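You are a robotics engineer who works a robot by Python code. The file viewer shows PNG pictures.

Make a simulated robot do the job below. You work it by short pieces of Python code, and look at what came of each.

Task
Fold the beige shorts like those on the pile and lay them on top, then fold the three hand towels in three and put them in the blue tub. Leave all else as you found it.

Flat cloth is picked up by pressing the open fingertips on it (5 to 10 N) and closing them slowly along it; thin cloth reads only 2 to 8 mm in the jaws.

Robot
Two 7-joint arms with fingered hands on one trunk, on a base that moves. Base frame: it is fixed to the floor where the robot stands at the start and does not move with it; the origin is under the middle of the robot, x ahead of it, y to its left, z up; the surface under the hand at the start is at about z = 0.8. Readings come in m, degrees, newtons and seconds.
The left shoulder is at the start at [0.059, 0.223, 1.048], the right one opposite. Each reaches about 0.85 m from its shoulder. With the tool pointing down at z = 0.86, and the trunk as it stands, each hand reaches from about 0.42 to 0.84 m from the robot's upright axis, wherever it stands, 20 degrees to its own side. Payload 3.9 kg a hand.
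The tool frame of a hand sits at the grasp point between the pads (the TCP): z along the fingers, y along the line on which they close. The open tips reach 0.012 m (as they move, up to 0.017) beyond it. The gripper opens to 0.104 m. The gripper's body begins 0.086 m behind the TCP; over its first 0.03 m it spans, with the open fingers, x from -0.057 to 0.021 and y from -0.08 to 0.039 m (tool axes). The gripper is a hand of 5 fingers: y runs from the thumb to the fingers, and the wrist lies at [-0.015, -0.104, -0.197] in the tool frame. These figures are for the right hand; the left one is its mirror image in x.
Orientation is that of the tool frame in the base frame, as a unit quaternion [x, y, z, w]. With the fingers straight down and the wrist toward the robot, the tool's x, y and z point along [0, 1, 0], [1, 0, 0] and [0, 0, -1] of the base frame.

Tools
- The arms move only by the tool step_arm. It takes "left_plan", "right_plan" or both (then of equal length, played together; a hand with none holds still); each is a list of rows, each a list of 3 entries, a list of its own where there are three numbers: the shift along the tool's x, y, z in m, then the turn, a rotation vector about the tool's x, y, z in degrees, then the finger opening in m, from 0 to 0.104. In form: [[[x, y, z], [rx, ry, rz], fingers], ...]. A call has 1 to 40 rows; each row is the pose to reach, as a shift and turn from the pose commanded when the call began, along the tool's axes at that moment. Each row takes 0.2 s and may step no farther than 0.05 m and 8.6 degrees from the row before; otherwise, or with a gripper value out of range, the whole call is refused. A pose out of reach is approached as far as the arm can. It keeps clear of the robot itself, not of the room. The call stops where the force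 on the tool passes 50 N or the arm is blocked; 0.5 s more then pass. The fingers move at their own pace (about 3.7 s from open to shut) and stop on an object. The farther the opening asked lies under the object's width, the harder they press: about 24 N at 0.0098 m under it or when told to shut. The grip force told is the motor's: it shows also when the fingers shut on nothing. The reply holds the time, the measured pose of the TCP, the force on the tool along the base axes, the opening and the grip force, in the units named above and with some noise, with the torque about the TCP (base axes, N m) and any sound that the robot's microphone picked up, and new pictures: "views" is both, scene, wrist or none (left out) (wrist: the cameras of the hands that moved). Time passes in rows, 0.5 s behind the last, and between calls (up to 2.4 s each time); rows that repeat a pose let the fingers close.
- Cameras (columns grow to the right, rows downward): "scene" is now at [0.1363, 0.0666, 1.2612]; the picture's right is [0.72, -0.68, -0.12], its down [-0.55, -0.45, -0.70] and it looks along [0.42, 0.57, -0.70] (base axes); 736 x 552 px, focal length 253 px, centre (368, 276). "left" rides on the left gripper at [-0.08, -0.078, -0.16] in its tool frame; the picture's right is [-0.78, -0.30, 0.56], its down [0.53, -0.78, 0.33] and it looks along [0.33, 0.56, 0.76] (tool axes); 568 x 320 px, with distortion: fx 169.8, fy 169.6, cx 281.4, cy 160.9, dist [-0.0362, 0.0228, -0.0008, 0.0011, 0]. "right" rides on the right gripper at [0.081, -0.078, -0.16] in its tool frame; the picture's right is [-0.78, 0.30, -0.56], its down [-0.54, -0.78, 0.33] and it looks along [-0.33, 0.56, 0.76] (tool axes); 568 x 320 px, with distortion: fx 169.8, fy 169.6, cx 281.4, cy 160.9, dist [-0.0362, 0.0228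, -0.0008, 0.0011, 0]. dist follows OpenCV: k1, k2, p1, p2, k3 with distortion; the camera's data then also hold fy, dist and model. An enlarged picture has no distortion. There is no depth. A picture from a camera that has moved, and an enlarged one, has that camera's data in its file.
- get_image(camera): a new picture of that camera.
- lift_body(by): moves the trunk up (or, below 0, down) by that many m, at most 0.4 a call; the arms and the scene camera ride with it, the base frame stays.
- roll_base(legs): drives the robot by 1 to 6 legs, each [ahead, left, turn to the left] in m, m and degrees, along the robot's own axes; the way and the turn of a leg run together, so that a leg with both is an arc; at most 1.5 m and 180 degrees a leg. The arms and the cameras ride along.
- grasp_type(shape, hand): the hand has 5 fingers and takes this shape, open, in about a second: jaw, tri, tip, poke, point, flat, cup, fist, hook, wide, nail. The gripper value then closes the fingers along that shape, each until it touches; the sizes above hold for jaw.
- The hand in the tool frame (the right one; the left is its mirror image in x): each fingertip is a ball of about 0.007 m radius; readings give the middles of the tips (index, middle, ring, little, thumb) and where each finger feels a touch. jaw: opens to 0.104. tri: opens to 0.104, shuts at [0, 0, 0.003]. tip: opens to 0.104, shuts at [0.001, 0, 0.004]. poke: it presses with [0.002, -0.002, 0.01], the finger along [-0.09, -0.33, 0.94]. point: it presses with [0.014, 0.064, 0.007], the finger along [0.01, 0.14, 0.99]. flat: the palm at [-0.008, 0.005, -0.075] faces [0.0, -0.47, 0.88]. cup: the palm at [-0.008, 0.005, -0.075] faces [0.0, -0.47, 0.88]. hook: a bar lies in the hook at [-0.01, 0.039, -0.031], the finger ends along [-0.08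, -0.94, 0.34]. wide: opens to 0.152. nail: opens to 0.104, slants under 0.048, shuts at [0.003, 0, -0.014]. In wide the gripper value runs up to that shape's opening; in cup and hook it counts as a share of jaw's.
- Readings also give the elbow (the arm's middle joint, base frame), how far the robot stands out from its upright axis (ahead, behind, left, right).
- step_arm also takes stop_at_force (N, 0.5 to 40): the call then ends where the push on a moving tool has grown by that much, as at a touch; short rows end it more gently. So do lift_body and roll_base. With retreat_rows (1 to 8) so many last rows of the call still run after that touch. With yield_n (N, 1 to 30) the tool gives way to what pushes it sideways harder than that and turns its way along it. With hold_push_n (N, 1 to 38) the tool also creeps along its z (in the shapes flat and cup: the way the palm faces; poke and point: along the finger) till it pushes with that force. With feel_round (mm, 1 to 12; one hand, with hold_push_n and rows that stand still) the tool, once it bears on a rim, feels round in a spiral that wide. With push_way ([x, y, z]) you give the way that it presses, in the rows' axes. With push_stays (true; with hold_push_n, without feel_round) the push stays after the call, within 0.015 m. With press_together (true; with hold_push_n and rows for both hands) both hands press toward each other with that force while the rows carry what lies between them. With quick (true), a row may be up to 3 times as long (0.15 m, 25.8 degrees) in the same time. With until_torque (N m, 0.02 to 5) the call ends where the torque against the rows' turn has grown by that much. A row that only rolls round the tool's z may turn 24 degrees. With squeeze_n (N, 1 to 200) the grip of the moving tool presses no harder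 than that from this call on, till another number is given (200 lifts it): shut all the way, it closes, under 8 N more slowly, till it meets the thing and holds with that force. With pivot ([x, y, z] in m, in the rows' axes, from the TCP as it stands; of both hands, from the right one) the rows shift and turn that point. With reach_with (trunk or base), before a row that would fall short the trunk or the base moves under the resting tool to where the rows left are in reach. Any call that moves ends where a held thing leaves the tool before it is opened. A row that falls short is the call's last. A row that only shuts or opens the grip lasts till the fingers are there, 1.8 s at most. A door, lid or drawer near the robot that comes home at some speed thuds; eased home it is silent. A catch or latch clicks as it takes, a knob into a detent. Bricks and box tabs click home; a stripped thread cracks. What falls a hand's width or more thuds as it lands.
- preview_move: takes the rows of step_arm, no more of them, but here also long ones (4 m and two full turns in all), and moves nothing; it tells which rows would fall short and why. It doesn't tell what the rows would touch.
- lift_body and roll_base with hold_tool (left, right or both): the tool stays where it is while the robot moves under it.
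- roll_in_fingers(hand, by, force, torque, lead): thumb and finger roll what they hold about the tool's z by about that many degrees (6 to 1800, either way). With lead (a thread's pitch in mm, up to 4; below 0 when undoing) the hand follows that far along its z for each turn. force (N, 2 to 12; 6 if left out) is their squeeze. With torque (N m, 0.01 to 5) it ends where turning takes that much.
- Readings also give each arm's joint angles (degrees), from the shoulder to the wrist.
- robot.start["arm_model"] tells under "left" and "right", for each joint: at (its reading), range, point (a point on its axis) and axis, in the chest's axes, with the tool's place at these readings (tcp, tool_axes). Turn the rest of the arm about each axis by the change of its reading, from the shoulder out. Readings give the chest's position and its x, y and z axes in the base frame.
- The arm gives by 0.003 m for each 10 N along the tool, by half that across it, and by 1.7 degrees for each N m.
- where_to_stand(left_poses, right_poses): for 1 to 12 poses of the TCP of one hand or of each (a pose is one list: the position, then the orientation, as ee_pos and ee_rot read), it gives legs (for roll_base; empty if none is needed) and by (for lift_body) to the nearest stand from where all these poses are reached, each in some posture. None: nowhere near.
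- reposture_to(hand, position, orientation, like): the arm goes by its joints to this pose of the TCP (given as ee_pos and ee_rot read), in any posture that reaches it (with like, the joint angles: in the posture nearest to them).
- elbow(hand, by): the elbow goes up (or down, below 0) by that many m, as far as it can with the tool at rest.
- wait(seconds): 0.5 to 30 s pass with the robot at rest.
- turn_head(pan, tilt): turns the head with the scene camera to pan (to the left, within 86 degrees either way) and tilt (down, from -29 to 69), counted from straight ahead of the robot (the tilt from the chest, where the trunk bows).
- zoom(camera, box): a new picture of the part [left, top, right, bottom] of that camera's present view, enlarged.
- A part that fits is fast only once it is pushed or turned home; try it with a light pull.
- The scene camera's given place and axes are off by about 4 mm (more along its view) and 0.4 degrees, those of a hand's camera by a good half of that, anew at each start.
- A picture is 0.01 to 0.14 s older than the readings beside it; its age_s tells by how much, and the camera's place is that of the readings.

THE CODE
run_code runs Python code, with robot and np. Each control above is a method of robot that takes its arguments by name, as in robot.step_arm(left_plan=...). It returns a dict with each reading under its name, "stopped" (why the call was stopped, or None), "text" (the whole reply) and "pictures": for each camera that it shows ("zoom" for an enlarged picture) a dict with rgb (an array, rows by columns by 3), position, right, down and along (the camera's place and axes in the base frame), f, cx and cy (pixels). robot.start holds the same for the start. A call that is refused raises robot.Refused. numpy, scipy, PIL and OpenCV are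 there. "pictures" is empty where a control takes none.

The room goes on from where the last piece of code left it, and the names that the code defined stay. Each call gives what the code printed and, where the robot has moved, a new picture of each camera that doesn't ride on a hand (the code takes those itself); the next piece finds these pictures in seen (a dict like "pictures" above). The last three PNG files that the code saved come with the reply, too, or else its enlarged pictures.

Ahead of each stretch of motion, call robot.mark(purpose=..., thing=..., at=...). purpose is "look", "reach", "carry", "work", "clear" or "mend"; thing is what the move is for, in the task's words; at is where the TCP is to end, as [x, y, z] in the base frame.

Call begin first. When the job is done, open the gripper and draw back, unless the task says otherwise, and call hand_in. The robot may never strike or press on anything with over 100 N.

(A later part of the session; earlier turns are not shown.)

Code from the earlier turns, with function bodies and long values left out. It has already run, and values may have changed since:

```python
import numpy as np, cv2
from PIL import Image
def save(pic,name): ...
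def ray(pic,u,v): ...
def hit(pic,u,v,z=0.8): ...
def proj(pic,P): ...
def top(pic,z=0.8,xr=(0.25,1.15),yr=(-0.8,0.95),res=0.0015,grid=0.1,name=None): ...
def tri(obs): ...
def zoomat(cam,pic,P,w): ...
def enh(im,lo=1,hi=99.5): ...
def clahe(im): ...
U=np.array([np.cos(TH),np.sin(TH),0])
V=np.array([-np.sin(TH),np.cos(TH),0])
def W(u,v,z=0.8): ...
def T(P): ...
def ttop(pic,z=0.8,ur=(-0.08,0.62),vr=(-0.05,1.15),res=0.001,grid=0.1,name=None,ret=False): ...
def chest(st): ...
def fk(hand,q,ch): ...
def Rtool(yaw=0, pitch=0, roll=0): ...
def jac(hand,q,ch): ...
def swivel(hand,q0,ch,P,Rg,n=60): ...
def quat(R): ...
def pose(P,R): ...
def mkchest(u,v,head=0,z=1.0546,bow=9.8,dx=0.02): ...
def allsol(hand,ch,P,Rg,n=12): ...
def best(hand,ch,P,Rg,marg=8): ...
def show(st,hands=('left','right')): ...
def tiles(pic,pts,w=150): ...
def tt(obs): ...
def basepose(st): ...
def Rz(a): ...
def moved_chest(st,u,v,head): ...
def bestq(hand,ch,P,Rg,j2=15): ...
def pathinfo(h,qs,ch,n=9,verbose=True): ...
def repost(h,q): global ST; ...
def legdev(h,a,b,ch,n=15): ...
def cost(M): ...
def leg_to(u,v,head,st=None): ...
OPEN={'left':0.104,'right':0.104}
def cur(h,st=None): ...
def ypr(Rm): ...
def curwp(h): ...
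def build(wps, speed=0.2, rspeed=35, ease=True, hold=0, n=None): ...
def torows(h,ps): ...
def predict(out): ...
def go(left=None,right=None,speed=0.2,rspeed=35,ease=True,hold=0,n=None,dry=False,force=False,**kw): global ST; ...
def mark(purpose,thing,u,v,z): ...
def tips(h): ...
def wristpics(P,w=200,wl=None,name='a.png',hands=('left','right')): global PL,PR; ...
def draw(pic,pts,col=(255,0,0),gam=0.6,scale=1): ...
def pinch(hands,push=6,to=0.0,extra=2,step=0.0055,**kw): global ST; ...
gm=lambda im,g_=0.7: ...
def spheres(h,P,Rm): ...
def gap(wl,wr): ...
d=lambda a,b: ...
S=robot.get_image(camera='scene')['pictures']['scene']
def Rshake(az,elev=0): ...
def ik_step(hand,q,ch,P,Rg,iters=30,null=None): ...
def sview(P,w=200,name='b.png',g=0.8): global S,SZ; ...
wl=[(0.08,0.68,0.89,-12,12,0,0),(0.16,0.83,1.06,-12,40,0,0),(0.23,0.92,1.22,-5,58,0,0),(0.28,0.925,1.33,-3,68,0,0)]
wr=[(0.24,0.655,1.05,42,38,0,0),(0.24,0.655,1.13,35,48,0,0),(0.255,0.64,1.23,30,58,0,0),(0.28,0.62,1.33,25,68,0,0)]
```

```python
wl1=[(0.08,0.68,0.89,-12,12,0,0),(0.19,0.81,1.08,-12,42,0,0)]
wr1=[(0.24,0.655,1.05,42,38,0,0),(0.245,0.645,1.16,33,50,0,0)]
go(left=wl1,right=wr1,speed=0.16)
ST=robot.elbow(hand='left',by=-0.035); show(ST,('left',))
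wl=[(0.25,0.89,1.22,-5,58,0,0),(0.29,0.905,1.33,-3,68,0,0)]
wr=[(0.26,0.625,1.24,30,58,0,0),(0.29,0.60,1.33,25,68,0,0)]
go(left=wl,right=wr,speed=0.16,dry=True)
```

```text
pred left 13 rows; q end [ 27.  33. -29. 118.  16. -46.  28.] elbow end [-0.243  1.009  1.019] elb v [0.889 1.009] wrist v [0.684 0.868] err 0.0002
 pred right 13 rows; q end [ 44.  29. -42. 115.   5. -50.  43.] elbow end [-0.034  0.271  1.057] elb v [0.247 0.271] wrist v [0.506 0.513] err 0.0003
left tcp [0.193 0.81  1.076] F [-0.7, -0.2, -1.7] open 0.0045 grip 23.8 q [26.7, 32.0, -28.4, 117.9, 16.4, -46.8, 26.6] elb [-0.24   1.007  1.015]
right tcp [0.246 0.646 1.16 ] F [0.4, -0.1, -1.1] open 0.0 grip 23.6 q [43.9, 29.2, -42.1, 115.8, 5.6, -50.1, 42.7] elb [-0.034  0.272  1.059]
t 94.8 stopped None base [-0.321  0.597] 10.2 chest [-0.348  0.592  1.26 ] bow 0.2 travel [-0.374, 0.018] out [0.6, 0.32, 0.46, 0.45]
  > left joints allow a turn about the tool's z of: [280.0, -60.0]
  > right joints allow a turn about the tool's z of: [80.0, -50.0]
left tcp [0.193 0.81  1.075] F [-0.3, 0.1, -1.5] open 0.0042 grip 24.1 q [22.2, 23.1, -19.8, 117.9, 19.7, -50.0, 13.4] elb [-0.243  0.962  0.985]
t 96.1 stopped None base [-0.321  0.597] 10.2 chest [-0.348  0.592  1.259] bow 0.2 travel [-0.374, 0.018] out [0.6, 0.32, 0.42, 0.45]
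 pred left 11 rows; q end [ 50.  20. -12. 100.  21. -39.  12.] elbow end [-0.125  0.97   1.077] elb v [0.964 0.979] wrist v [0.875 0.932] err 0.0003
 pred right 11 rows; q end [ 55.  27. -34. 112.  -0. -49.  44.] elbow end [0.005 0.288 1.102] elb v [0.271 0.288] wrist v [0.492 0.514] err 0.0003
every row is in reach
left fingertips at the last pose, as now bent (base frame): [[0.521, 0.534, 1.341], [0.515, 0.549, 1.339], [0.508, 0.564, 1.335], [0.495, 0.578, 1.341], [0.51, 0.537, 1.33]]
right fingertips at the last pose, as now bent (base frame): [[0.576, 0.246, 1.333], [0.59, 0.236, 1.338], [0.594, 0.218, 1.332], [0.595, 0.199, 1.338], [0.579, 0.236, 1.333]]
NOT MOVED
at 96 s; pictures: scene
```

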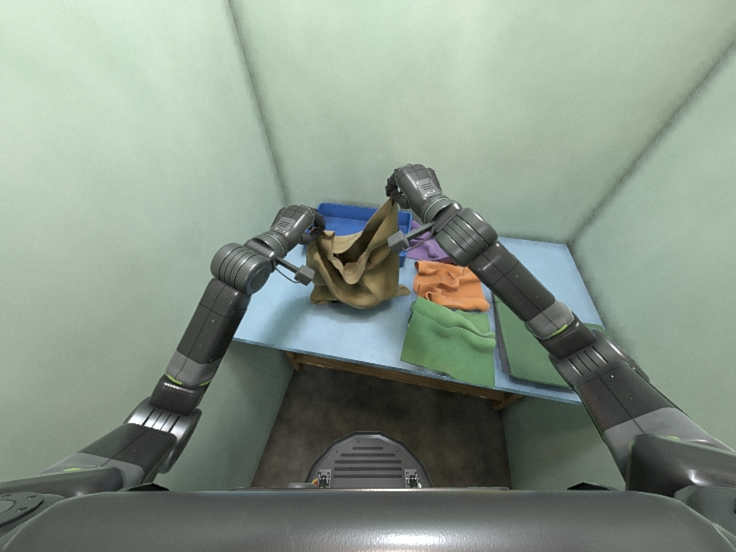

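```python
def predict(out):
    ch=chest(ST); ok=True
    for h,ps in out.items():
        q=np.array(ST[h+'_joint angles']); ev=[];wv=[];em=0
        for P,Rm,_ in ps:
            q,e=ik_step(h,q,ch,P,Rm,15); pts=fk(h,q,ch)[2]; ev.append(T(pts[3])); wv.append(T(pts[5])); em=max(em,e)
        ev=np.array(ev);wv=np.array(wv)
        print(' pred',h,len(ps),'rows; q end',np.round(q),'elbow end',ev[-1],'elb v',np.round([ev[:,1].min(),ev[:,1].max()],3),'wrist v',np.round([wv[:,1].min(),wv[:,1].max()],3),'err',round(em,4))
        if ev[:,1].max()>1.005 or ev[:,1].min()<0.095 or wv[:,1].max()>1.02 or wv[:,1].min()<0.075 or ((ev[:,0]>-0.08)&(ev[:,2]<0.89)).any(): ok=False; print('  WALL/TABLE RISK')
    return ok
def go(left=None,right=None,speed=0.2,rspeed=35,ease=True,hold=0,n=None,dry=False,force=False,**kw):
    global ST
    wps={h:w for h,w in (('left',left),('right',right)) if w is not None}
    out=build(wps,speed,rspeed,ease,hold,n); safe=predict(out)
    plans={h+'_plan':torows(h,ps) for h,ps in out.items()}
    pv=robot.preview_move(**plans)['text']
    okk=pv.startswith('every row is in reach')
    if not okk: print(pv)
    if dry: print('dry',okk,safe); return False
    if not (okk and safe) and not force: raise RuntimeError('NOT MOVED')
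    ST=robot.step_arm(**plans,**kw)
    for h in wps: OPEN[h]=out[h][-1][2]
    show(ST,tuple(wps)); return True
go(left=wl,right=wr,speed=0.14)
sview((0.29,0.75,1.1),300)
wp=wristpics(W(0.29,0.75,1.2),568)
```

```text
pred left 12 rows; q end [ 50.  20. -12. 100.  21. -39.  12.] elbow end [-0.125  0.97   1.077] elb v [0.964 0.979] wrist v [0.874 0.932] err 0.0002
 pred right 12 rows; q end [ 55.  27. -34. 112.  -0. -49.  44.] elbow end [0.005 0.288 1.102] elb v [0.271 0.288] wrist v [0.492 0.514] err 0.0002
left tcp [0.291 0.903 1.331] F [0.0, -4.4, -1.8] open 0.0036 grip 23.9 q [50.3, 20.3, -12.8, 100.3, 20.2, -38.8, 11.8] elb [-0.124  0.97   1.078]
right tcp [0.289 0.601 1.331] F [-0.4, 4.6, -1.7] open 0.0 grip 24.1 q [54.7, 26.8, -33.0, 112.8, 0.2, -48.1, 43.6] elb [0.002 0.289 1.102]
t 99.2 stopped None base [-0.321  0.597] 10.2 chest [-0.347  0.592  1.26 ] bow 0.2 travel [-0.374, 0.018] out [0.68, 0.31, 0.4, 0.44]
  > left joints allow a turn about the tool's z of: [210.0, -50.0]
  > right joints allow a turn about the tool's z of: [90.0, -50.0]
at 101 s; pictures: scene, b.png, a.png
```

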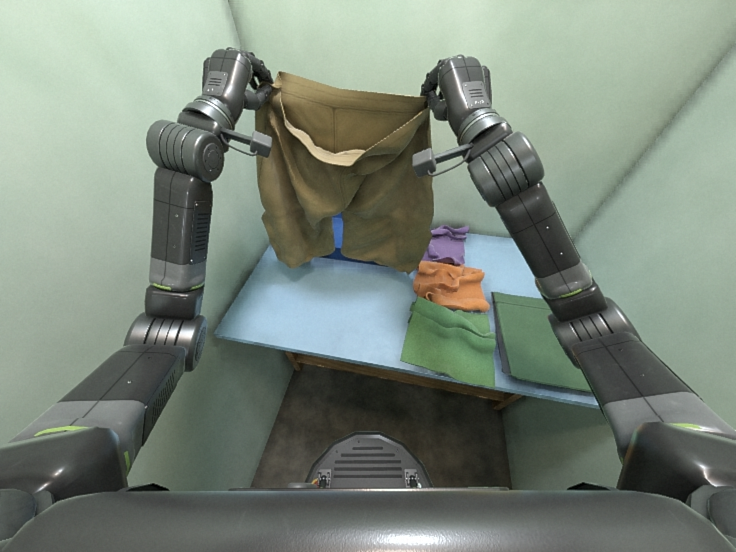

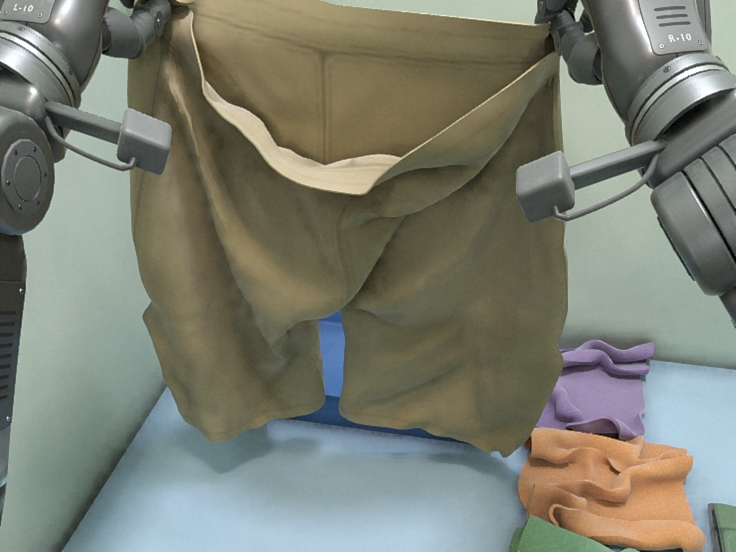

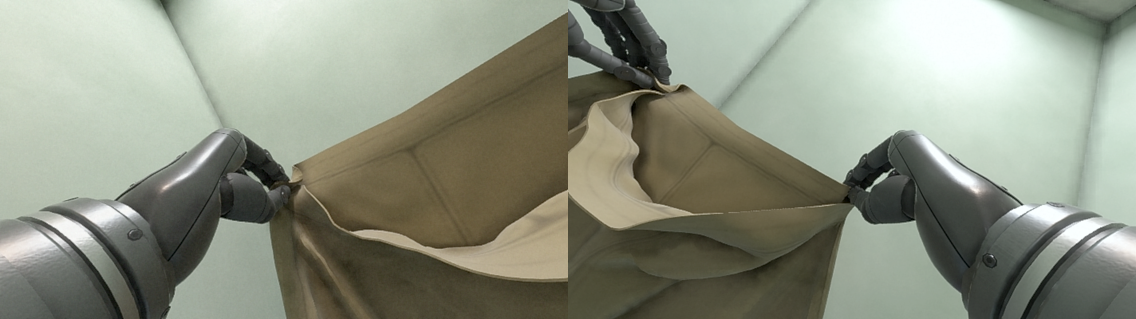

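```python
def hitu(pic,x,y,u):
    d=ray(pic,x,y); o=np.array(pic['position']); s=(u-T(o)[0])/(d@U); return T(o+d*s)
for n,uv in [('seam',(325,52)),('hemR in',(345,415)),('hemR out',(503,453)),('hemL in',(322,408)),('hemL out',(215,441)),('crotch',(330,315)),('K',(207,90)),('front c',(365,193))]:
    print(n,hitu(SZ,*uv,0.29),hitu(SZ,*uv,0.25))
print('K',tt([(SZ,207,90),(wp['left'],340,231),(wp['right'],590-568,108)]))
print('front c',tt([(SZ,365,193),(wp['right'],616-568,228)]))
def simpath(h,wps,stand,q0=None):
    ch=moved_chest(ST,*stand); q=np.array(ST[h+'_joint angles'] if q0 is None else q0)
    p,Rm,_,_=fk(h,q,ch); prev=np.array(list(T(p))+list(ypr(Rm)))
    for w in wps:
        w=np.array(w[:6],float); ev=[];em=0
        for s in np.linspace(0,1,12)[1:]:
            x=prev+(w-prev)*s; q,e=ik_step(h,q,ch,W(*x[:3]),Rtool(*x[3:]),20); em=max(em,e); pts=fk(h,q,ch)[2]; ev.append(T(pts[3])[1])
        prev=w; print(' ',h,w,'q',np.round(q),'elb',T(pts[3]),'v',np.round([min(ev),max(ev)],3),'wr',T(pts[5]),'err',round(em,3))
    return q
for stand in [(-0.47,0.58,10),(-0.47,0.56,15)]:
    print(stand)
    ql=simpath('left',[(0.02,0.925,1.29,-3,55,0),(-0.06,0.925,1.2,-3,40,0),(-0.07,0.925,0.98,-3,20,0)],stand)
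    qr_=simpath('right',[(0.02,0.63,1.29,25,55,0),(-0.06,0.63,1.2,25,40,0),(-0.07,0.63,0.98,25,20,0)],stand)
```

```text
seam [0.29  0.775 1.298] [0.25  0.762 1.311]
hemR in [0.29  0.791 0.889] [0.25  0.777 0.932]
hemR out [0.29  0.583 0.857] [0.25  0.585 0.902]
hemL in [0.29  0.821 0.896] [0.25  0.805 0.938]
hemL out [0.29  0.991 0.798] [0.25  0.963 0.848]
crotch [0.29  0.795 1.045] [0.25  0.782 1.076]
K [0.29  0.881 1.265] [0.25  0.861 1.28 ]
front c [0.29  0.748 1.187] [0.25  0.738 1.208]
K (array([0.253, 0.864, 1.278]), [1.9, 2.5, 2.3])
front c (array([0.227, 0.732, 1.223]), [3.6, 5.8])
(-0.47, 0.58, 10)
  left [ 0.02   0.925  1.29  -3.    55.     0.   ] q [ 38.  37.  -2. 123.  35. -60.  17.] elb [-0.355  1.023  1.067] v [0.958 1.023] wr [-0.2    0.952  1.318] err 0.0
  left [-0.06   0.925  1.2   -3.    40.     0.   ] q [ 21.  44.   7. 136.  42. -70.  20.] elb [-0.435  1.044  1.051] v [1.025 1.044] wr [-0.266  0.951  1.284] err 0.0
  left [-0.07   0.925  0.98  -3.    20.     0.   ] q [  2.  39.  -2. 125.  33. -61.  12.] elb [-0.505  1.007  1.006] v [1.007 1.041] wr [-0.235  0.949  1.13 ] err 0.0
  right [ 0.02  0.63  1.29 25.   55.    0.  ] q [ 56.  19. -41. 131.  -0. -83.  43.] elb [-0.136  0.318  1.097] v [0.271 0.318] wr [-0.174  0.523  1.318] err 0.0
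  right [-0.06  0.63  1.2  25.   40.    0.  ] q [  51.   15.  -48.  142.   -1. -103.   45.] elb [-0.154  0.337  1.066] v [0.319 0.337] wr [-0.241  0.529  1.284] err 0.0
  right [-0.07  0.63  0.98 25.   20.    0.  ] q [ 30.  24. -59. 130.  -5. -85.  52.] elb [-0.239  0.274  0.998] v [0.274 0.331] wr [-0.214  0.546  1.13 ] err 0.0
(-0.47, 0.56, 15)
  left [ 0.02   0.925  1.29  -3.    55.     0.   ] q [ 43.  35.  -8. 117.  38. -55.  14.] elb [-0.374  1.008  1.076] v [0.954 1.008] wr [-0.2    0.951  1.318] err 0.0
  left [-0.06   0.925  1.2   -3.    40.     0.   ] q [ 27.  45.  -1. 130.  45. -65.  18.] elb [-0.456  1.031  1.062] v [1.01  1.031] wr [-0.266  0.951  1.284] err 0.0
  left [-0.07   0.925  0.98  -3.    20.     0.   ] q [ 10.  41. -10. 119.  37. -58.  11.] elb [-0.512  0.998  1.019] v [0.998 1.028] wr [-0.235  0.949  1.13 ] err 0.0
  right [ 0.02  0.63  1.29 25.   55.    0.  ] q [ 56.  19. -40. 133.  -3. -87.  42.] elb [-0.116  0.325  1.095] v [0.28  0.325] wr [-0.174  0.522  1.318] err 0.0
  right [-0.06  0.63  1.2  25.   40.    0.  ] q [  51.   14.  -49.  142.   -5. -107.   44.] elb [-0.134  0.351  1.065] v [0.327 0.351] wr [-0.239  0.532  1.285] err 0.003
  right [-0.07  0.63  0.98 25.   20.    0.  ] q [ 29.  24. -58. 130.  -8. -89.  54.] elb [-0.217  0.274  0.996] v [0.274 0.342] wr [-0.214  0.546  1.13 ] err 0.002
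at 101 s; pictures: none, as the robot has not moved
```

```python
for stand in [(-0.55,0.555,12)]:
    print(stand)
    ql=simpath('left',[(-0.05,0.925,1.3,-3,60,0),(-0.07,0.925,1.2,-3,45,0),(-0.07,0.925,0.97,-3,25,0)],stand)
    qr_=simpath('right',[(-0.05,0.63,1.3,25,60,0),(-0.07,0.63,1.2,25,45,0),(-0.07,0.63,0.97,25,25,0)],stand)
st2=(-0.31,0.565,12)
ql=simpath('left',[(0.2,0.925,0.88,-3,15,0),(0.27,0.925,0.82,-3,5,0),(0.25,0.93,0.9,-3,5,0),(0.21,0.88,0.82,-3,5,0),(0.27,0.985,0.85,0,5,0),(0.27,0.82,0.98,-20,5,0),(0.27,0.64,0.83,-30,5,0)],st2,ql)
qr_=simpath('right',[(0.2,0.63,0.88,25,15,0),(0.27,0.63,0.82,25,5,0)],st2,qr_)
```

```text
(-0.55, 0.555, 12)
  left [-0.05   0.925  1.3   -3.    60.     0.   ] q [ 39.  37.  -4. 117.  37. -50.  14.] elb [-0.45   1.003  1.068] v [0.94  1.003] wr [-0.272  0.952  1.308] err 0.0
  left [-0.07   0.925  1.2   -3.    45.     0.   ] q [ 30.  41.  -4. 120.  39. -56.  15.] elb [-0.492  1.012  1.056] v [1.004 1.012] wr [-0.282  0.951  1.266] err 0.0
  left [-0.07   0.925  0.97  -3.    25.     0.   ] q [ 17.  37. -14. 106.  35. -49.   8.] elb [-0.534  0.984  1.014] v [0.984 1.01 ] wr [-0.247  0.949  1.105] err 0.0
  right [-0.05  0.63  1.3  25.   60.    0.  ] q [ 55.  16. -42. 129.  -8. -78.  43.] elb [-0.212  0.318  1.087] v [0.259 0.318] wr [-0.246  0.522  1.308] err 0.0
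  right [-0.07  0.63  1.2  25.   45.    0.  ] q [ 47.  17. -45. 131.  -4. -86.  43.] elb [-0.235  0.31   1.055] v [0.31  0.317] wr [-0.257  0.526  1.266] err 0.0
  right [-0.07  0.63  0.97 25.   25.    0.  ] q [ 30.  22. -52. 116.  -6. -71.  49.] elb [-0.306  0.27   0.997] v [0.27  0.304] wr [-0.225  0.541  1.105] err 0.0
  left [ 0.2    0.925  0.88  -3.    15.     0.   ] q [ 23.  30. -22.  89.  33. -48.   4.] elb [-0.251  0.968  1.006] v [0.968 0.992] wr [0.049 0.948 1.043] err 0.0
  left [ 0.27   0.925  0.82  -3.     5.     0.   ] q [ 41.  19. -28.  55.  37. -46.  -7.] elb [-0.151  0.926  1.037] v [0.926 0.965] wr [0.15  0.946 1.007] err 0.0
  left [ 0.25  0.93  0.9  -3.    5.    0.  ] q [ 40.  25. -27.  73.  36. -60.   0.] elb [-0.17   0.956  1.043] v [0.929 0.956] wr [0.13  0.951 1.087] err 0.0
  left [ 0.21  0.88  0.82 -3.    5.    0.  ] q [ 29.  23. -28.  78.  28. -53.   6.] elb [-0.212  0.934  1.001] v [0.934 0.955] wr [0.09  0.901 1.007] err 0.0
  left [0.27  0.985 0.85  0.    5.    0.   ] q [ 44.  23. -27.  53.  41. -48. -10.] elb [-0.15   0.95   1.056] v [0.937 0.95 ] wr [0.149 1.    1.037] err 0.0
  left [  0.27   0.82   0.98 -20.     5.     0.  ] q [ 50.  19. -32.  76.  43. -70.  -6.] elb [-0.121  0.932  1.071] v [0.932 0.951] wr [0.161 0.876 1.167] err 0.0
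  left [  0.27   0.64   0.83 -30.     5.     0.  ] q [ 44.  -0. -43.  56.  35. -49. -10.] elb [-0.111  0.82   1.033] v [0.82  0.924] wr [0.172 0.714 1.017] err 0.0
  right [ 0.2   0.63  0.88 25.   15.    0.  ] q [ 31.  21. -53. 100.   1. -63.  47.] elb [-0.063  0.283  0.998] v [0.278 0.283] wr [0.069 0.552 1.044] err 0.0
  right [ 0.27  0.63  0.82 25.    5.    0.  ] q [ 41.  15. -53.  72.  16. -54.  37.] elb [-0.023  0.329  1.024] v [0.286 0.329] wr [0.166 0.565 1.008] err 0.0
at 101 s; pictures: none, as the robot has not moved
```

```python
mark('work','beige shorts',0.29,0.9,1.34)
go(left=[(0.29,0.900,1.34,-3,68,0,0)],right=[(0.29,0.606,1.34,25,68,0,0)],n=2,ease=False)
mark('look','floor behind the robot',0.29,0.9,1.34)
r_=robot.turn_head(pan=-85,tilt=45); ST=r_
Sb=r_['pictures']['scene']
im=Sb['rgb'].copy()
for u in (-0.5,-0.7,-0.9,-1.1):
    for v in (0.0,0.3,0.55,0.8):
        c=proj(Sb,W(u,v,0))
        if np.isfinite(c).all(): cv2.circle(im,(int(c[0]),int(c[1])),3,(255,0,0),-1); cv2.putText(im,'%.1f'%u,(int(c[0])+3,int(c[1])),0,0.35,(255,255,0),1)
Image.fromarray(im).save('a.png')
```

```text
pred left 2 rows; q end [ 51.  20. -13. 100.  20. -40.  12.] elbow end [-0.118  0.968  1.082] elb v [0.968 0.969] wrist v [0.927 0.929] err 0.0
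 pred right 2 rows; q end [ 57.  26. -34. 112.   0. -50.  43.] elbow end [0.011 0.295 1.108] elb v [0.292 0.295] wrist v [0.495 0.498] err 0.0001
left tcp [0.29  0.902 1.339] F [-0.4, -1.1, -2.0] open 0.0036 grip 24.0 q [51.4, 19.8, -12.7, 100.4, 19.7, -40.4, 12.2] elb [-0.12   0.968  1.082]
right tcp [0.291 0.606 1.339] F [0.0, 1.4, -1.7] open 0.0 grip 23.6 q [56.5, 25.7, -33.6, 112.0, 0.2, -49.7, 42.8] elb [0.009 0.295 1.109]
t 102.3 stopped None base [-0.321  0.597] 10.2 chest [-0.347  0.592  1.26 ] bow 0.2 travel [-0.374, 0.018] out [0.68, 0.31, 0.4, 0.43]
  > left joints allow a turn about the tool's z of: [210.0, -50.0]
  > right joints allow a turn about the tool's z of: [90.0, -50.0]
at 105 s; pictures: scene, a.png
```

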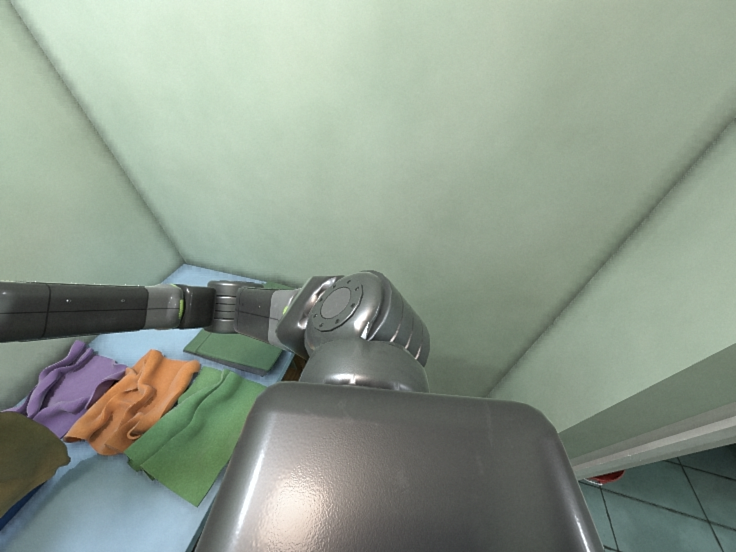

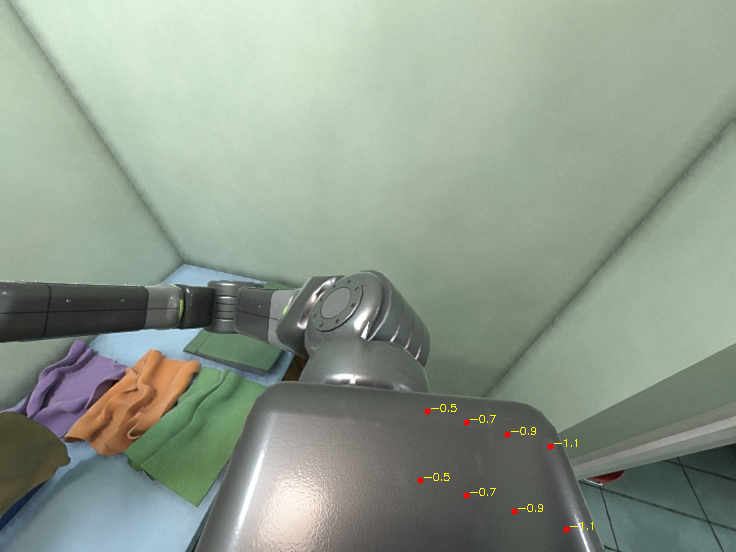

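```python
def hitv(pic,x,y,v):
    d=ray(pic,x,y); o=np.array(pic['position']); s=(v-T(o)[1])/(d@V); return T(o+d*s)
ub=[hitv(Sb,*uv,-0.013) for uv in [(730,124),(600,268),(492,393)]]; print(ub)
print('far corner check',hitv(Sb,100,140,-0.013))
for uv in [(730,346),(560,432),(730,405),(572,460),(730,440),(578,478)]: print(uv,hitu(Sb,*uv,ub[1][0]))
```

```text
[array([-0.693, -0.013,  1.373]), array([-0.692, -0.013,  1.092]), array([-0.705, -0.013,  0.373])]
far corner check [ 0.599 -0.013  1.244]
(730, 346) [-0.692  0.245  1.194]
(560, 432) [-0.692  0.246  0.808]
(730, 405) [-0.692  0.302  1.155]
(572, 460) [-0.692  0.304  0.828]
(730, 440) [-0.692  0.334  1.132]
(578, 478) [-0.692  0.336  0.833]
at 105 s; pictures: none, as the robot has not moved
```

```python
mark('mend','beige shorts',0.275,0.92,0.825)
ST=robot.turn_head(pan=0,tilt=50)
wl=[(0.25,0.92,1.27,0,62,0,0),(0.11,0.92,1.10,3,45,0,0),(0.13,0.92,0.99,3,32,0,0),(0.21,0.92,0.89,0,22,0,0),(0.275,0.915,0.83,-3,15,0,0)]
wr=[(0.25,0.626,1.27,25,62,0,0),(0.11,0.626,1.10,25,45,0,0),(0.13,0.626,0.99,25,32,0,0),(0.21,0.626,0.89,25,22,0,0),(0.275,0.626,0.835,25,15,0,0)]
go(left=wl,right=wr,speed=0.16,dry=True)
```

```text
pred left 22 rows; q end [ 34.  18. -25.  64.  28. -38.  -1.] elbow end [-0.179  0.941  1.01 ] elb v [0.941 0.984] wrist v [0.924 0.938] err 0.0002
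 pred right 22 rows; q end [ 38.  20. -53.  77.  10. -45.  40.] elbow end [-0.054  0.319  1.018] elb v [0.263 0.319] wrist v [0.503 0.548] err 0.0002
dry True True
at 107 s; pictures: scene
```

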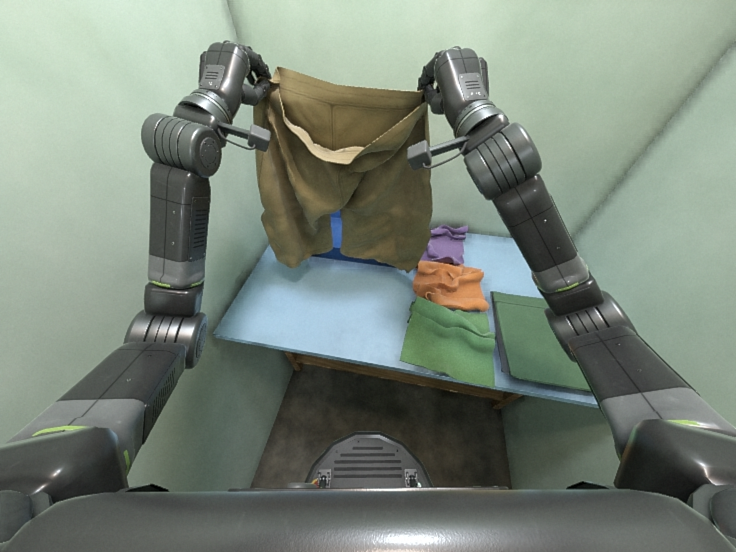

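```python
go(left=wl,right=wr,speed=0.16)
sview((0.18,0.78,0.83),200)
wp=wristpics({'left':W(0.22,0.87,0.83),'right':W(0.22,0.85,0.83)},200,300)
```

```text
pred left 22 rows; q end [ 34.  18. -25.  64.  28. -38.  -1.] elbow end [-0.179  0.941  1.01 ] elb v [0.941 0.984] wrist v [0.924 0.938] err 0.0002
 pred right 22 rows; q end [ 38.  20. -53.  77.  10. -45.  40.] elbow end [-0.054  0.319  1.018] elb v [0.263 0.319] wrist v [0.503 0.548] err 0.0002
left tcp [0.274 0.915 0.83 ] F [-0.3, -0.7, -0.1] open 0.0033 grip 23.9 q [33.4, 17.5, -24.0, 64.7, 27.3, -39.0, -0.3] elb [-0.181  0.941  1.007]
right tcp [0.272 0.626 0.835] F [-0.2, 0.1, -0.3] open 0.0 grip 24.3 q [37.0, 20.1, -52.6, 78.6, 9.9, -45.3, 39.8] elb [-0.058  0.318  1.017]
t 111.6 stopped None base [-0.321  0.597] 10.2 chest [-0.347  0.592  1.26 ] bow 0.2 travel [-0.374, 0.018] out [0.69, 0.32, 0.38, 0.4]
  > left joints allow a turn about the tool's z of: [60.0, -100.0]
  > right joints allow a turn about the tool's z of: [120.0, -30.0]
at 112 s; pictures: scene, b.png, a.png
```

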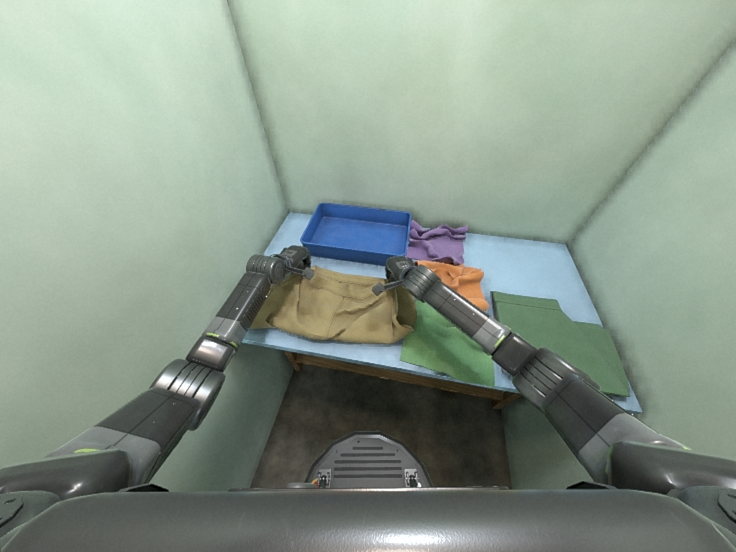

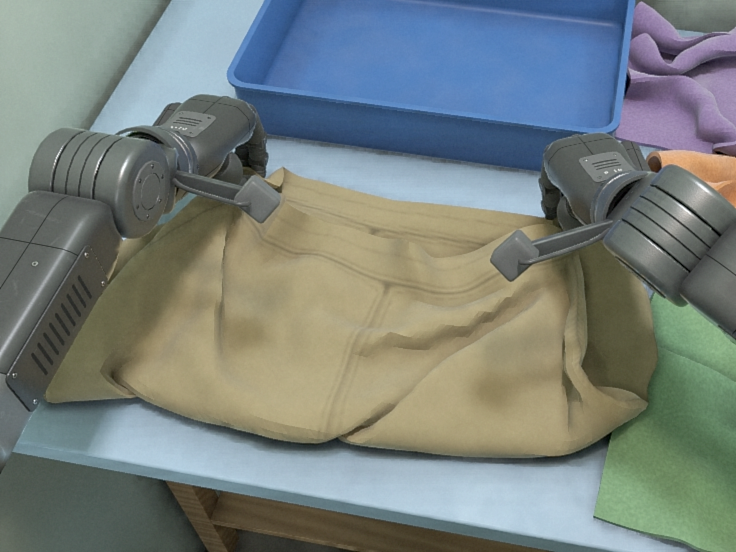

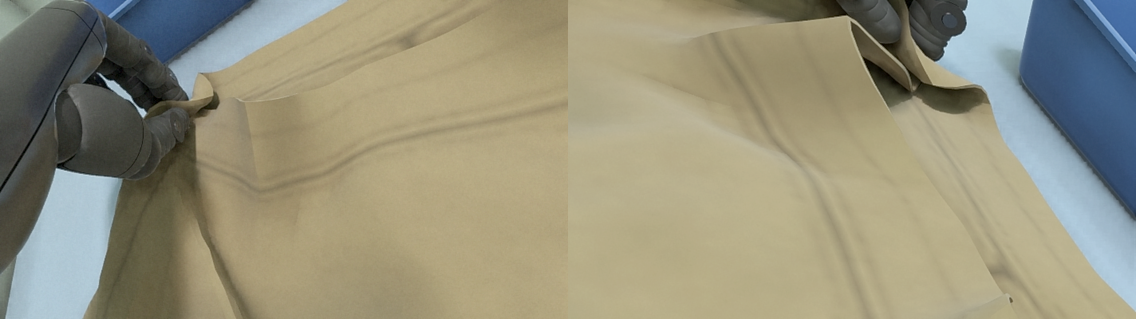

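```python
go(left=[(0.276,0.918,0.83,-3,15,0,0.02),(0.27,0.925,0.86,-3,12,0,0.032),(0.245,0.915,0.905,-10,8,0,0.04)],speed=0.08)
sview((0.24,0.88,0.82),100)
wp=wristpics({'left':W(0.24,0.89,0.82),'right':W(0.24,0.89,0.82)},150,150)
```

```text
pred left 11 rows; q end [ 37.  24. -25.  77.  37. -59.  -4.] elbow end [-0.178  0.976  1.03 ] elb v [0.94  0.976] wrist v [0.938 0.953] err 0.0001
left tcp [0.245 0.916 0.905] F [-0.4, -0.1, -0.2] open 0.0396 grip 0.1 q [36.9, 23.9, -24.7, 78.0, 36.5, -59.3, -3.4] elb [-0.18   0.977  1.029]
t 114.5 stopped None base [-0.321  0.597] 10.2 chest [-0.348  0.592  1.26 ] bow 0.2 travel [-0.374, 0.018] out [0.68, 0.32, 0.42, 0.4]
  > left joints allow a turn about the tool's z of: [70.0, -130.0]
at 115 s; pictures: scene, b.png, a.png
```

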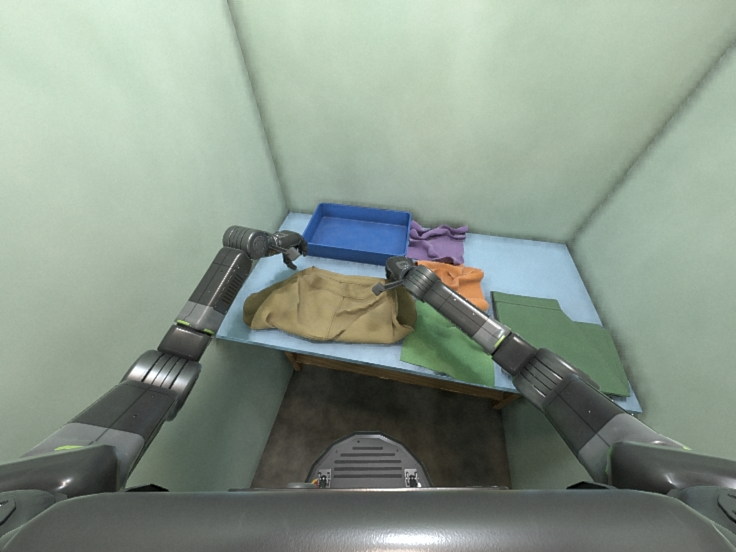

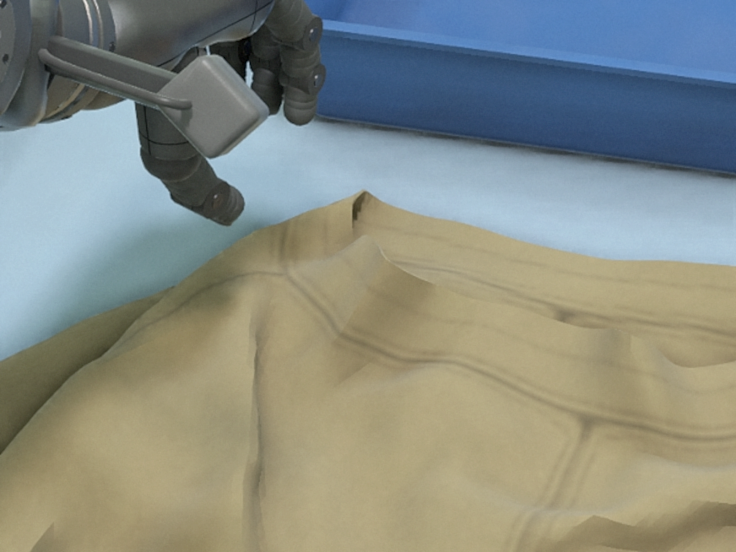

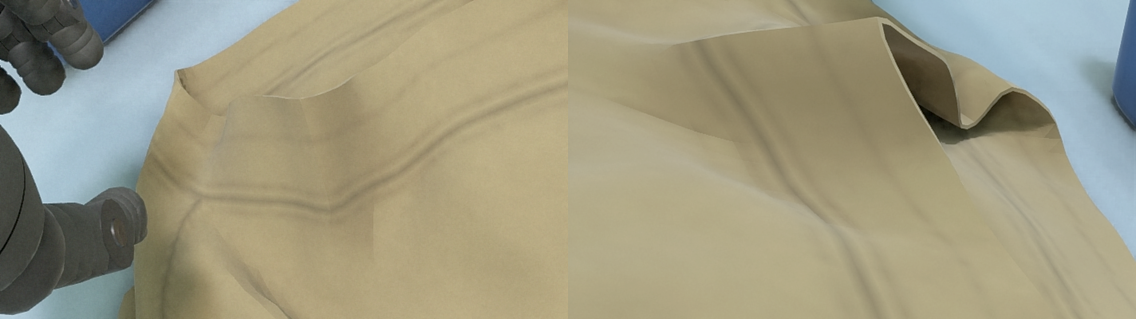

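```python
zl_,zr_=wp['left'],wp['right']
print('seam junction',tt([(SZ,285,272),(zl_,200,200)]),T(hit(SZ,285,272,0.81)))
print('valley edge',tt([(SZ,353,238),(zl_,222,117),(zr_,967-568,127)]))
print('ridge1 edge',tt([(SZ,367,236),(zl_,243,96),(zr_,882-568,20)]))
print('ridge2 edge',tt([(SZ,362,192),(zl_,178,70),(zr_,1010-568,90)]))
print('near centre',T(hit(SZ,588,420,0.815)),'far centre',T(hit(SZ,565,318,0.805)))
big=zoomat('scene',S,W(0.17,0.8,0.81),230)
ttop([S,big,SZ],z=0.81,ur=(-0.02,0.38),vr=(0.5,1.12),res=0.0006,grid=0.05,name='a.png')
Image.fromarray(clahe(zoomat('scene',S,W(0.22,0.92,0.81),70)['rgb'])).save('b.png')
```

```text
seam junction (array([0.27 , 0.94 , 0.774]), [2.1, 2.1]) [0.243 0.922 0.81 ]
valley edge (array([0.278, 0.903, 0.803]), [7.2, 4.0, 5.0])
ridge1 edge (array([0.249, 0.882, 0.844]), [12.1, 20.1, 19.1])
ridge2 edge (array([0.293, 0.902, 0.821]), [12.0, 16.1, 9.8])
near centre [0.185 0.765 0.815] far centre [0.244 0.791 0.805]
at 115 s; pictures: a.png, b.png
```

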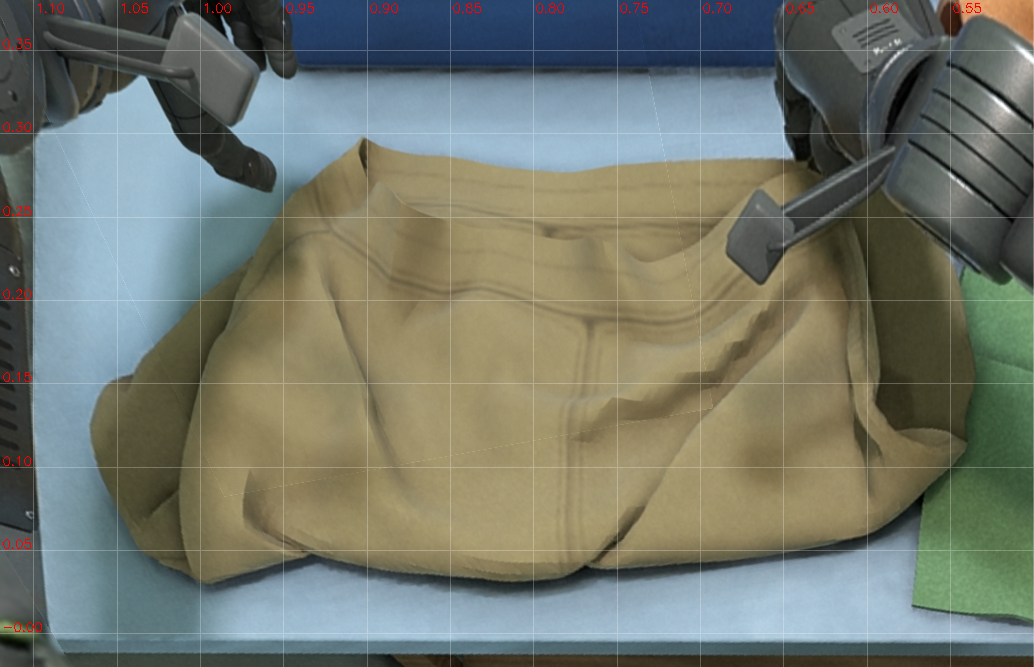

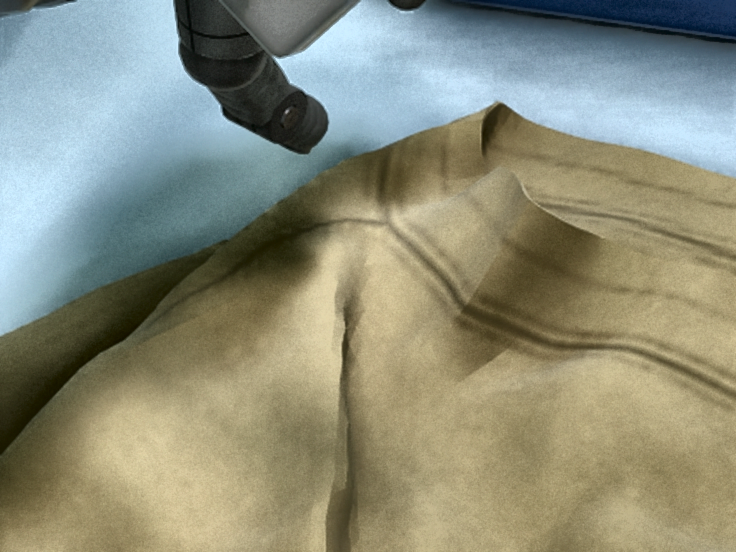

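```python
mark('mend','beige shorts',0.271,0.979,0.818)
go(left=[(0.255,0.93,0.885,30,8,0,0.044),(0.268,0.939,0.845,62,8,0,0.044)],speed=0.08,dry=True)
simpath('left',[(0.255,0.93,0.885,30,8,0),(0.268,0.939,0.845,62,8,0),(0.27,0.98,0.818,62,8,0)],(-0.321,0.597,10.2))
```

```text
pred left 12 rows; q end [ 45.  -0. -21.  49. -28. -75.  73.] elbow end [-0.109  0.852  1.04 ] elb v [0.852 0.972] wrist v [0.831 0.946] err 0.0002
dry True True
  left [ 0.255  0.93   0.885 30.     8.     0.   ] q [ 35.  11. -22.  75.  -5. -69.  40.] elb [-0.161  0.91   1.008] v [0.91  0.971] wr [0.134 0.878 1.066] err 0.0
  left [ 0.268  0.939  0.845 62.     8.     0.   ] q [ 45.  -0. -21.  49. -28. -75.  73.] elb [-0.109  0.853  1.04 ] v [0.853 0.905] wr [0.193 0.831 1.026] err 0.0
  left [ 0.27   0.98   0.818 62.     8.     0.   ] q [ 47.   2. -20.  40. -27. -67.  74.] elb [-0.104  0.868  1.048] v [0.854 0.868] wr [0.195 0.872 0.999] err 0.0
at 115 s; pictures: scene
```

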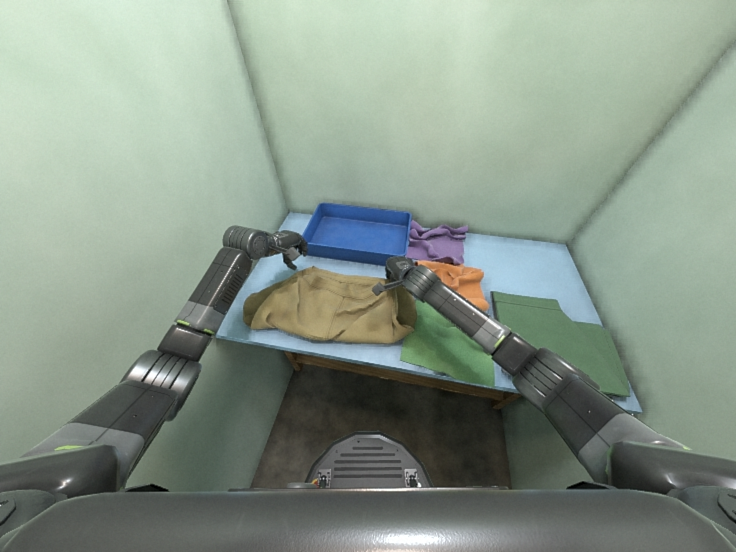

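```python
go(left=[(0.255,0.93,0.885,30,8,0,0.044),(0.268,0.938,0.845,62,8,0,0.044)],speed=0.08)
go(left=[(0.268,0.938,0.808,62,8,0,0.044)],speed=0.03,ease=False,stop_at_force=3)
print(tips('left'))
wp0=wristpics(W(0.255,0.92,0.815),130,130,name='c.png')
z=curwp('left')[2]
go(left=[(0.270,0.975,z-0.001,62,8,0,0.044)],speed=0.025,ease=False,hold_push_n=2.5)
print(tips('left')); show(ST,('right',))
wp=wristpics(W(0.255,0.94,0.815),150,170)
sview((0.22,0.85,0.82),150)
```

```text
pred left 12 rows; q end [ 45.  -0. -21.  49. -28. -75.  73.] elbow end [-0.109  0.852  1.04 ] elb v [0.852 0.972] wrist v [0.83  0.946] err 0.0002
left tcp [0.268 0.938 0.845] F [-0.4, 0.0, -0.3] open 0.0441 grip 0.1 q [45.6, 2.5, -27.5, 49.3, -21.9, -76.5, 74.8] elb [-0.11   0.867  1.043]
t 117.4 stopped None base [-0.321  0.597] 10.2 chest [-0.347  0.592  1.26 ] bow 0.2 travel [-0.374, 0.018] out [0.68, 0.32, 0.3, 0.4]
  > left joints allow a turn about the tool's z of: [120.0, -20.0]
 pred left 7 rows; q end [ 46.   1. -28.  40. -24. -70.  80.] elbow end [-0.103  0.857  1.047] elb v [0.857 0.865] wrist v [0.83 0.83] err 0.0001
left tcp [0.269 0.937 0.819] F [-0.5, -0.1, 2.3] open 0.0429 grip 0.1 q [46.1, 1.2, -27.9, 42.8, -23.4, -71.8, 78.4] elb [-0.106  0.86   1.045]
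t 119.4 stopped stopped in row 7 (left hand): the force on the tool changed by as much as was asked; the commanded pose now lies on the row's line, as far along as the tool got base [-0.321  0.597] 10.2 chest [-0.347  0.591  1.26 ] bow 0.2 travel [-0.374, 0.018] out [0.68, 0.32, 0.29, 0.4]
  > left joints allow a turn about the tool's z of: [110.0, -10.0]
  > stopped in row 7 (left hand): the force on the tool changed by as much as was asked; the commanded pose now lies on the row's line, as far along as the tool got
[[0.289 0.959 0.819]
 [0.273 0.969 0.82 ]
 [0.259 0.977 0.824]
 [0.245 0.983 0.835]
 [0.256 0.912 0.812]]
 pred left 8 rows; q end [ 47.   4. -27.  40. -22. -68.  77.] elbow end [-0.103  0.875  1.051] elb v [0.861 0.875] wrist v [0.834 0.867] err 0.0001
left tcp [0.269 0.976 0.819] F [0.4, -1.4, 1.0] open 0.0441 grip 0.1 q [47.0, 4.0, -26.4, 40.9, -22.3, -69.0, 76.6] elb [-0.105  0.877  1.05 ]
t 121.4 stopped None base [-0.321  0.597] 10.2 chest [-0.347  0.592  1.26 ] bow 0.2 travel [-0.374, 0.018] out [0.69, 0.32, 0.33, 0.4]
  > left joints allow a turn about the tool's z of: [100.0, -10.0]
[[0.288 0.998 0.819]
 [0.273 1.008 0.819]
 [0.258 1.015 0.824]
 [0.244 1.021 0.836]
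 [0.256 0.95  0.812]]
right tcp [0.272 0.626 0.836] F [-0.2, 0.4, -0.3] open 0.0 grip 23.6 q [37.0, 20.1, -52.6, 78.7, 9.6, -45.3, 39.9] elb [-0.058  0.318  1.017]
t 121.4 stopped None base [-0.321  0.597] 10.2 chest [-0.347  0.592  1.26 ] bow 0.2 travel [-0.374, 0.018] out [0.69, 0.32, 0.33, 0.4]
  > left joints allow a turn about the tool's z of: [100.0, -10.0]
at 121 s; pictures: scene, c.png, a.png, b.png
```

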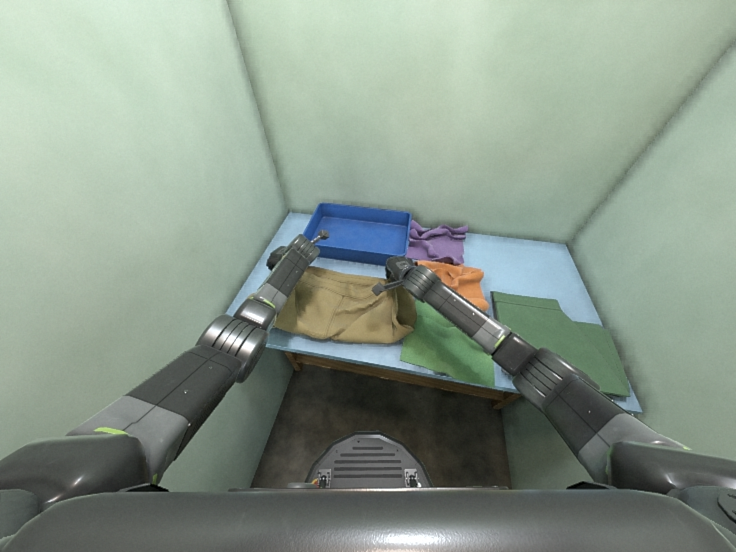

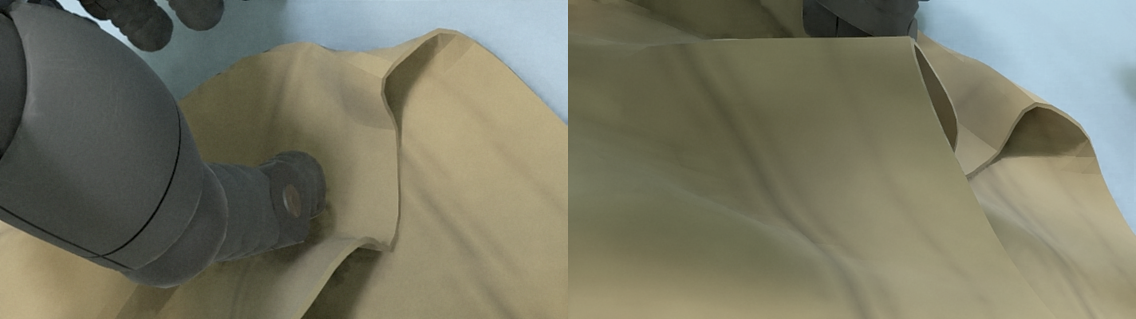

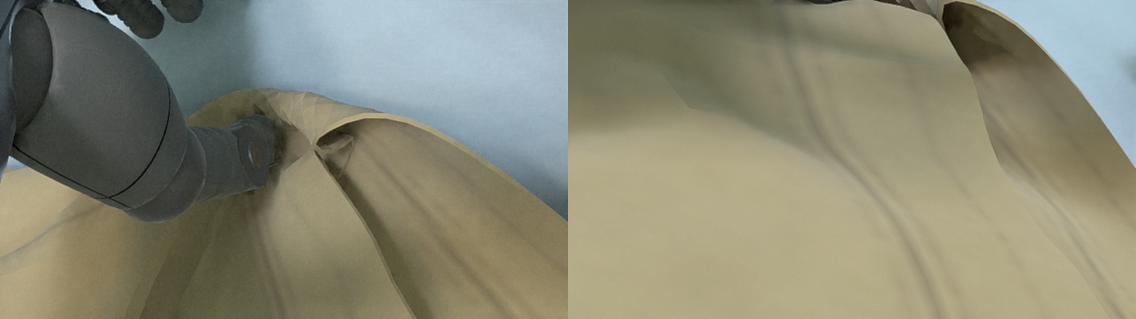

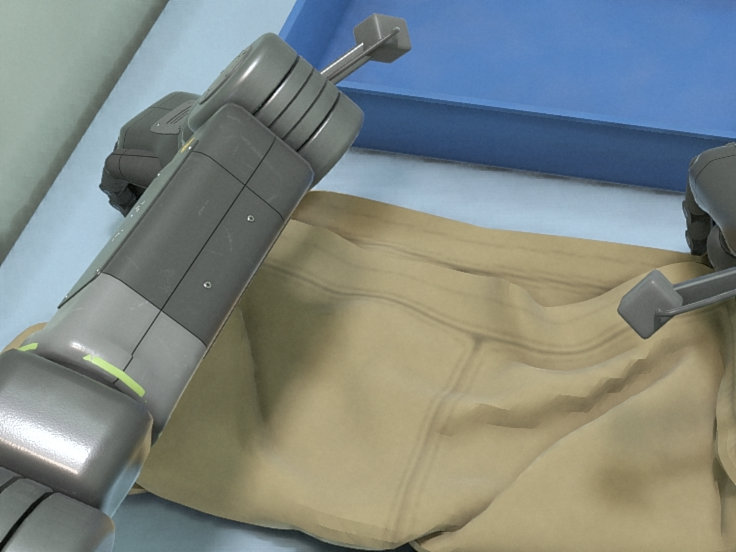

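```python
go(left=[(0.268,0.972,0.838,62,8,0,0.044),(0.262,0.953,0.85,62,6,0,0.044)],speed=0.06)
wp=wristpics(W(0.255,0.945,0.815),150,140)
Image.fromarray(clahe(wp['left']['rgb'])).resize((1136,640)).save('b.png')
ttop([wp['left']],z=0.812,ur=(0.17,0.33),vr=(0.85,1.03),res=0.0003,grid=0.02,name='c.png')
print(tips('left'))
```

```text
pred left 6 rows; q end [ 45.   4. -25.  51. -20. -77.  72.] elbow end [-0.112  0.876  1.042] elb v [0.876 0.88 ] wrist v [0.85  0.866] err 0.0002
left tcp [0.261 0.953 0.849] F [-0.2, -0.3, -0.1] open 0.0441 grip 0.0 q [44.6, 4.3, -25.2, 52.3, -20.5, -77.5, 72.2] elb [-0.114  0.877  1.039]
t 123.0 stopped None base [-0.321  0.597] 10.2 chest [-0.347  0.592  1.26 ] bow 0.2 travel [-0.374, 0.018] out [0.68, 0.32, 0.31, 0.4]
  > left joints allow a turn about the tool's z of: [110.0, -30.0]
[[0.28  0.976 0.848]
 [0.265 0.985 0.849]
 [0.25  0.993 0.853]
 [0.237 1.    0.865]
 [0.247 0.927 0.844]]
at 123 s; pictures: scene, a.png, b.png, c.png
```

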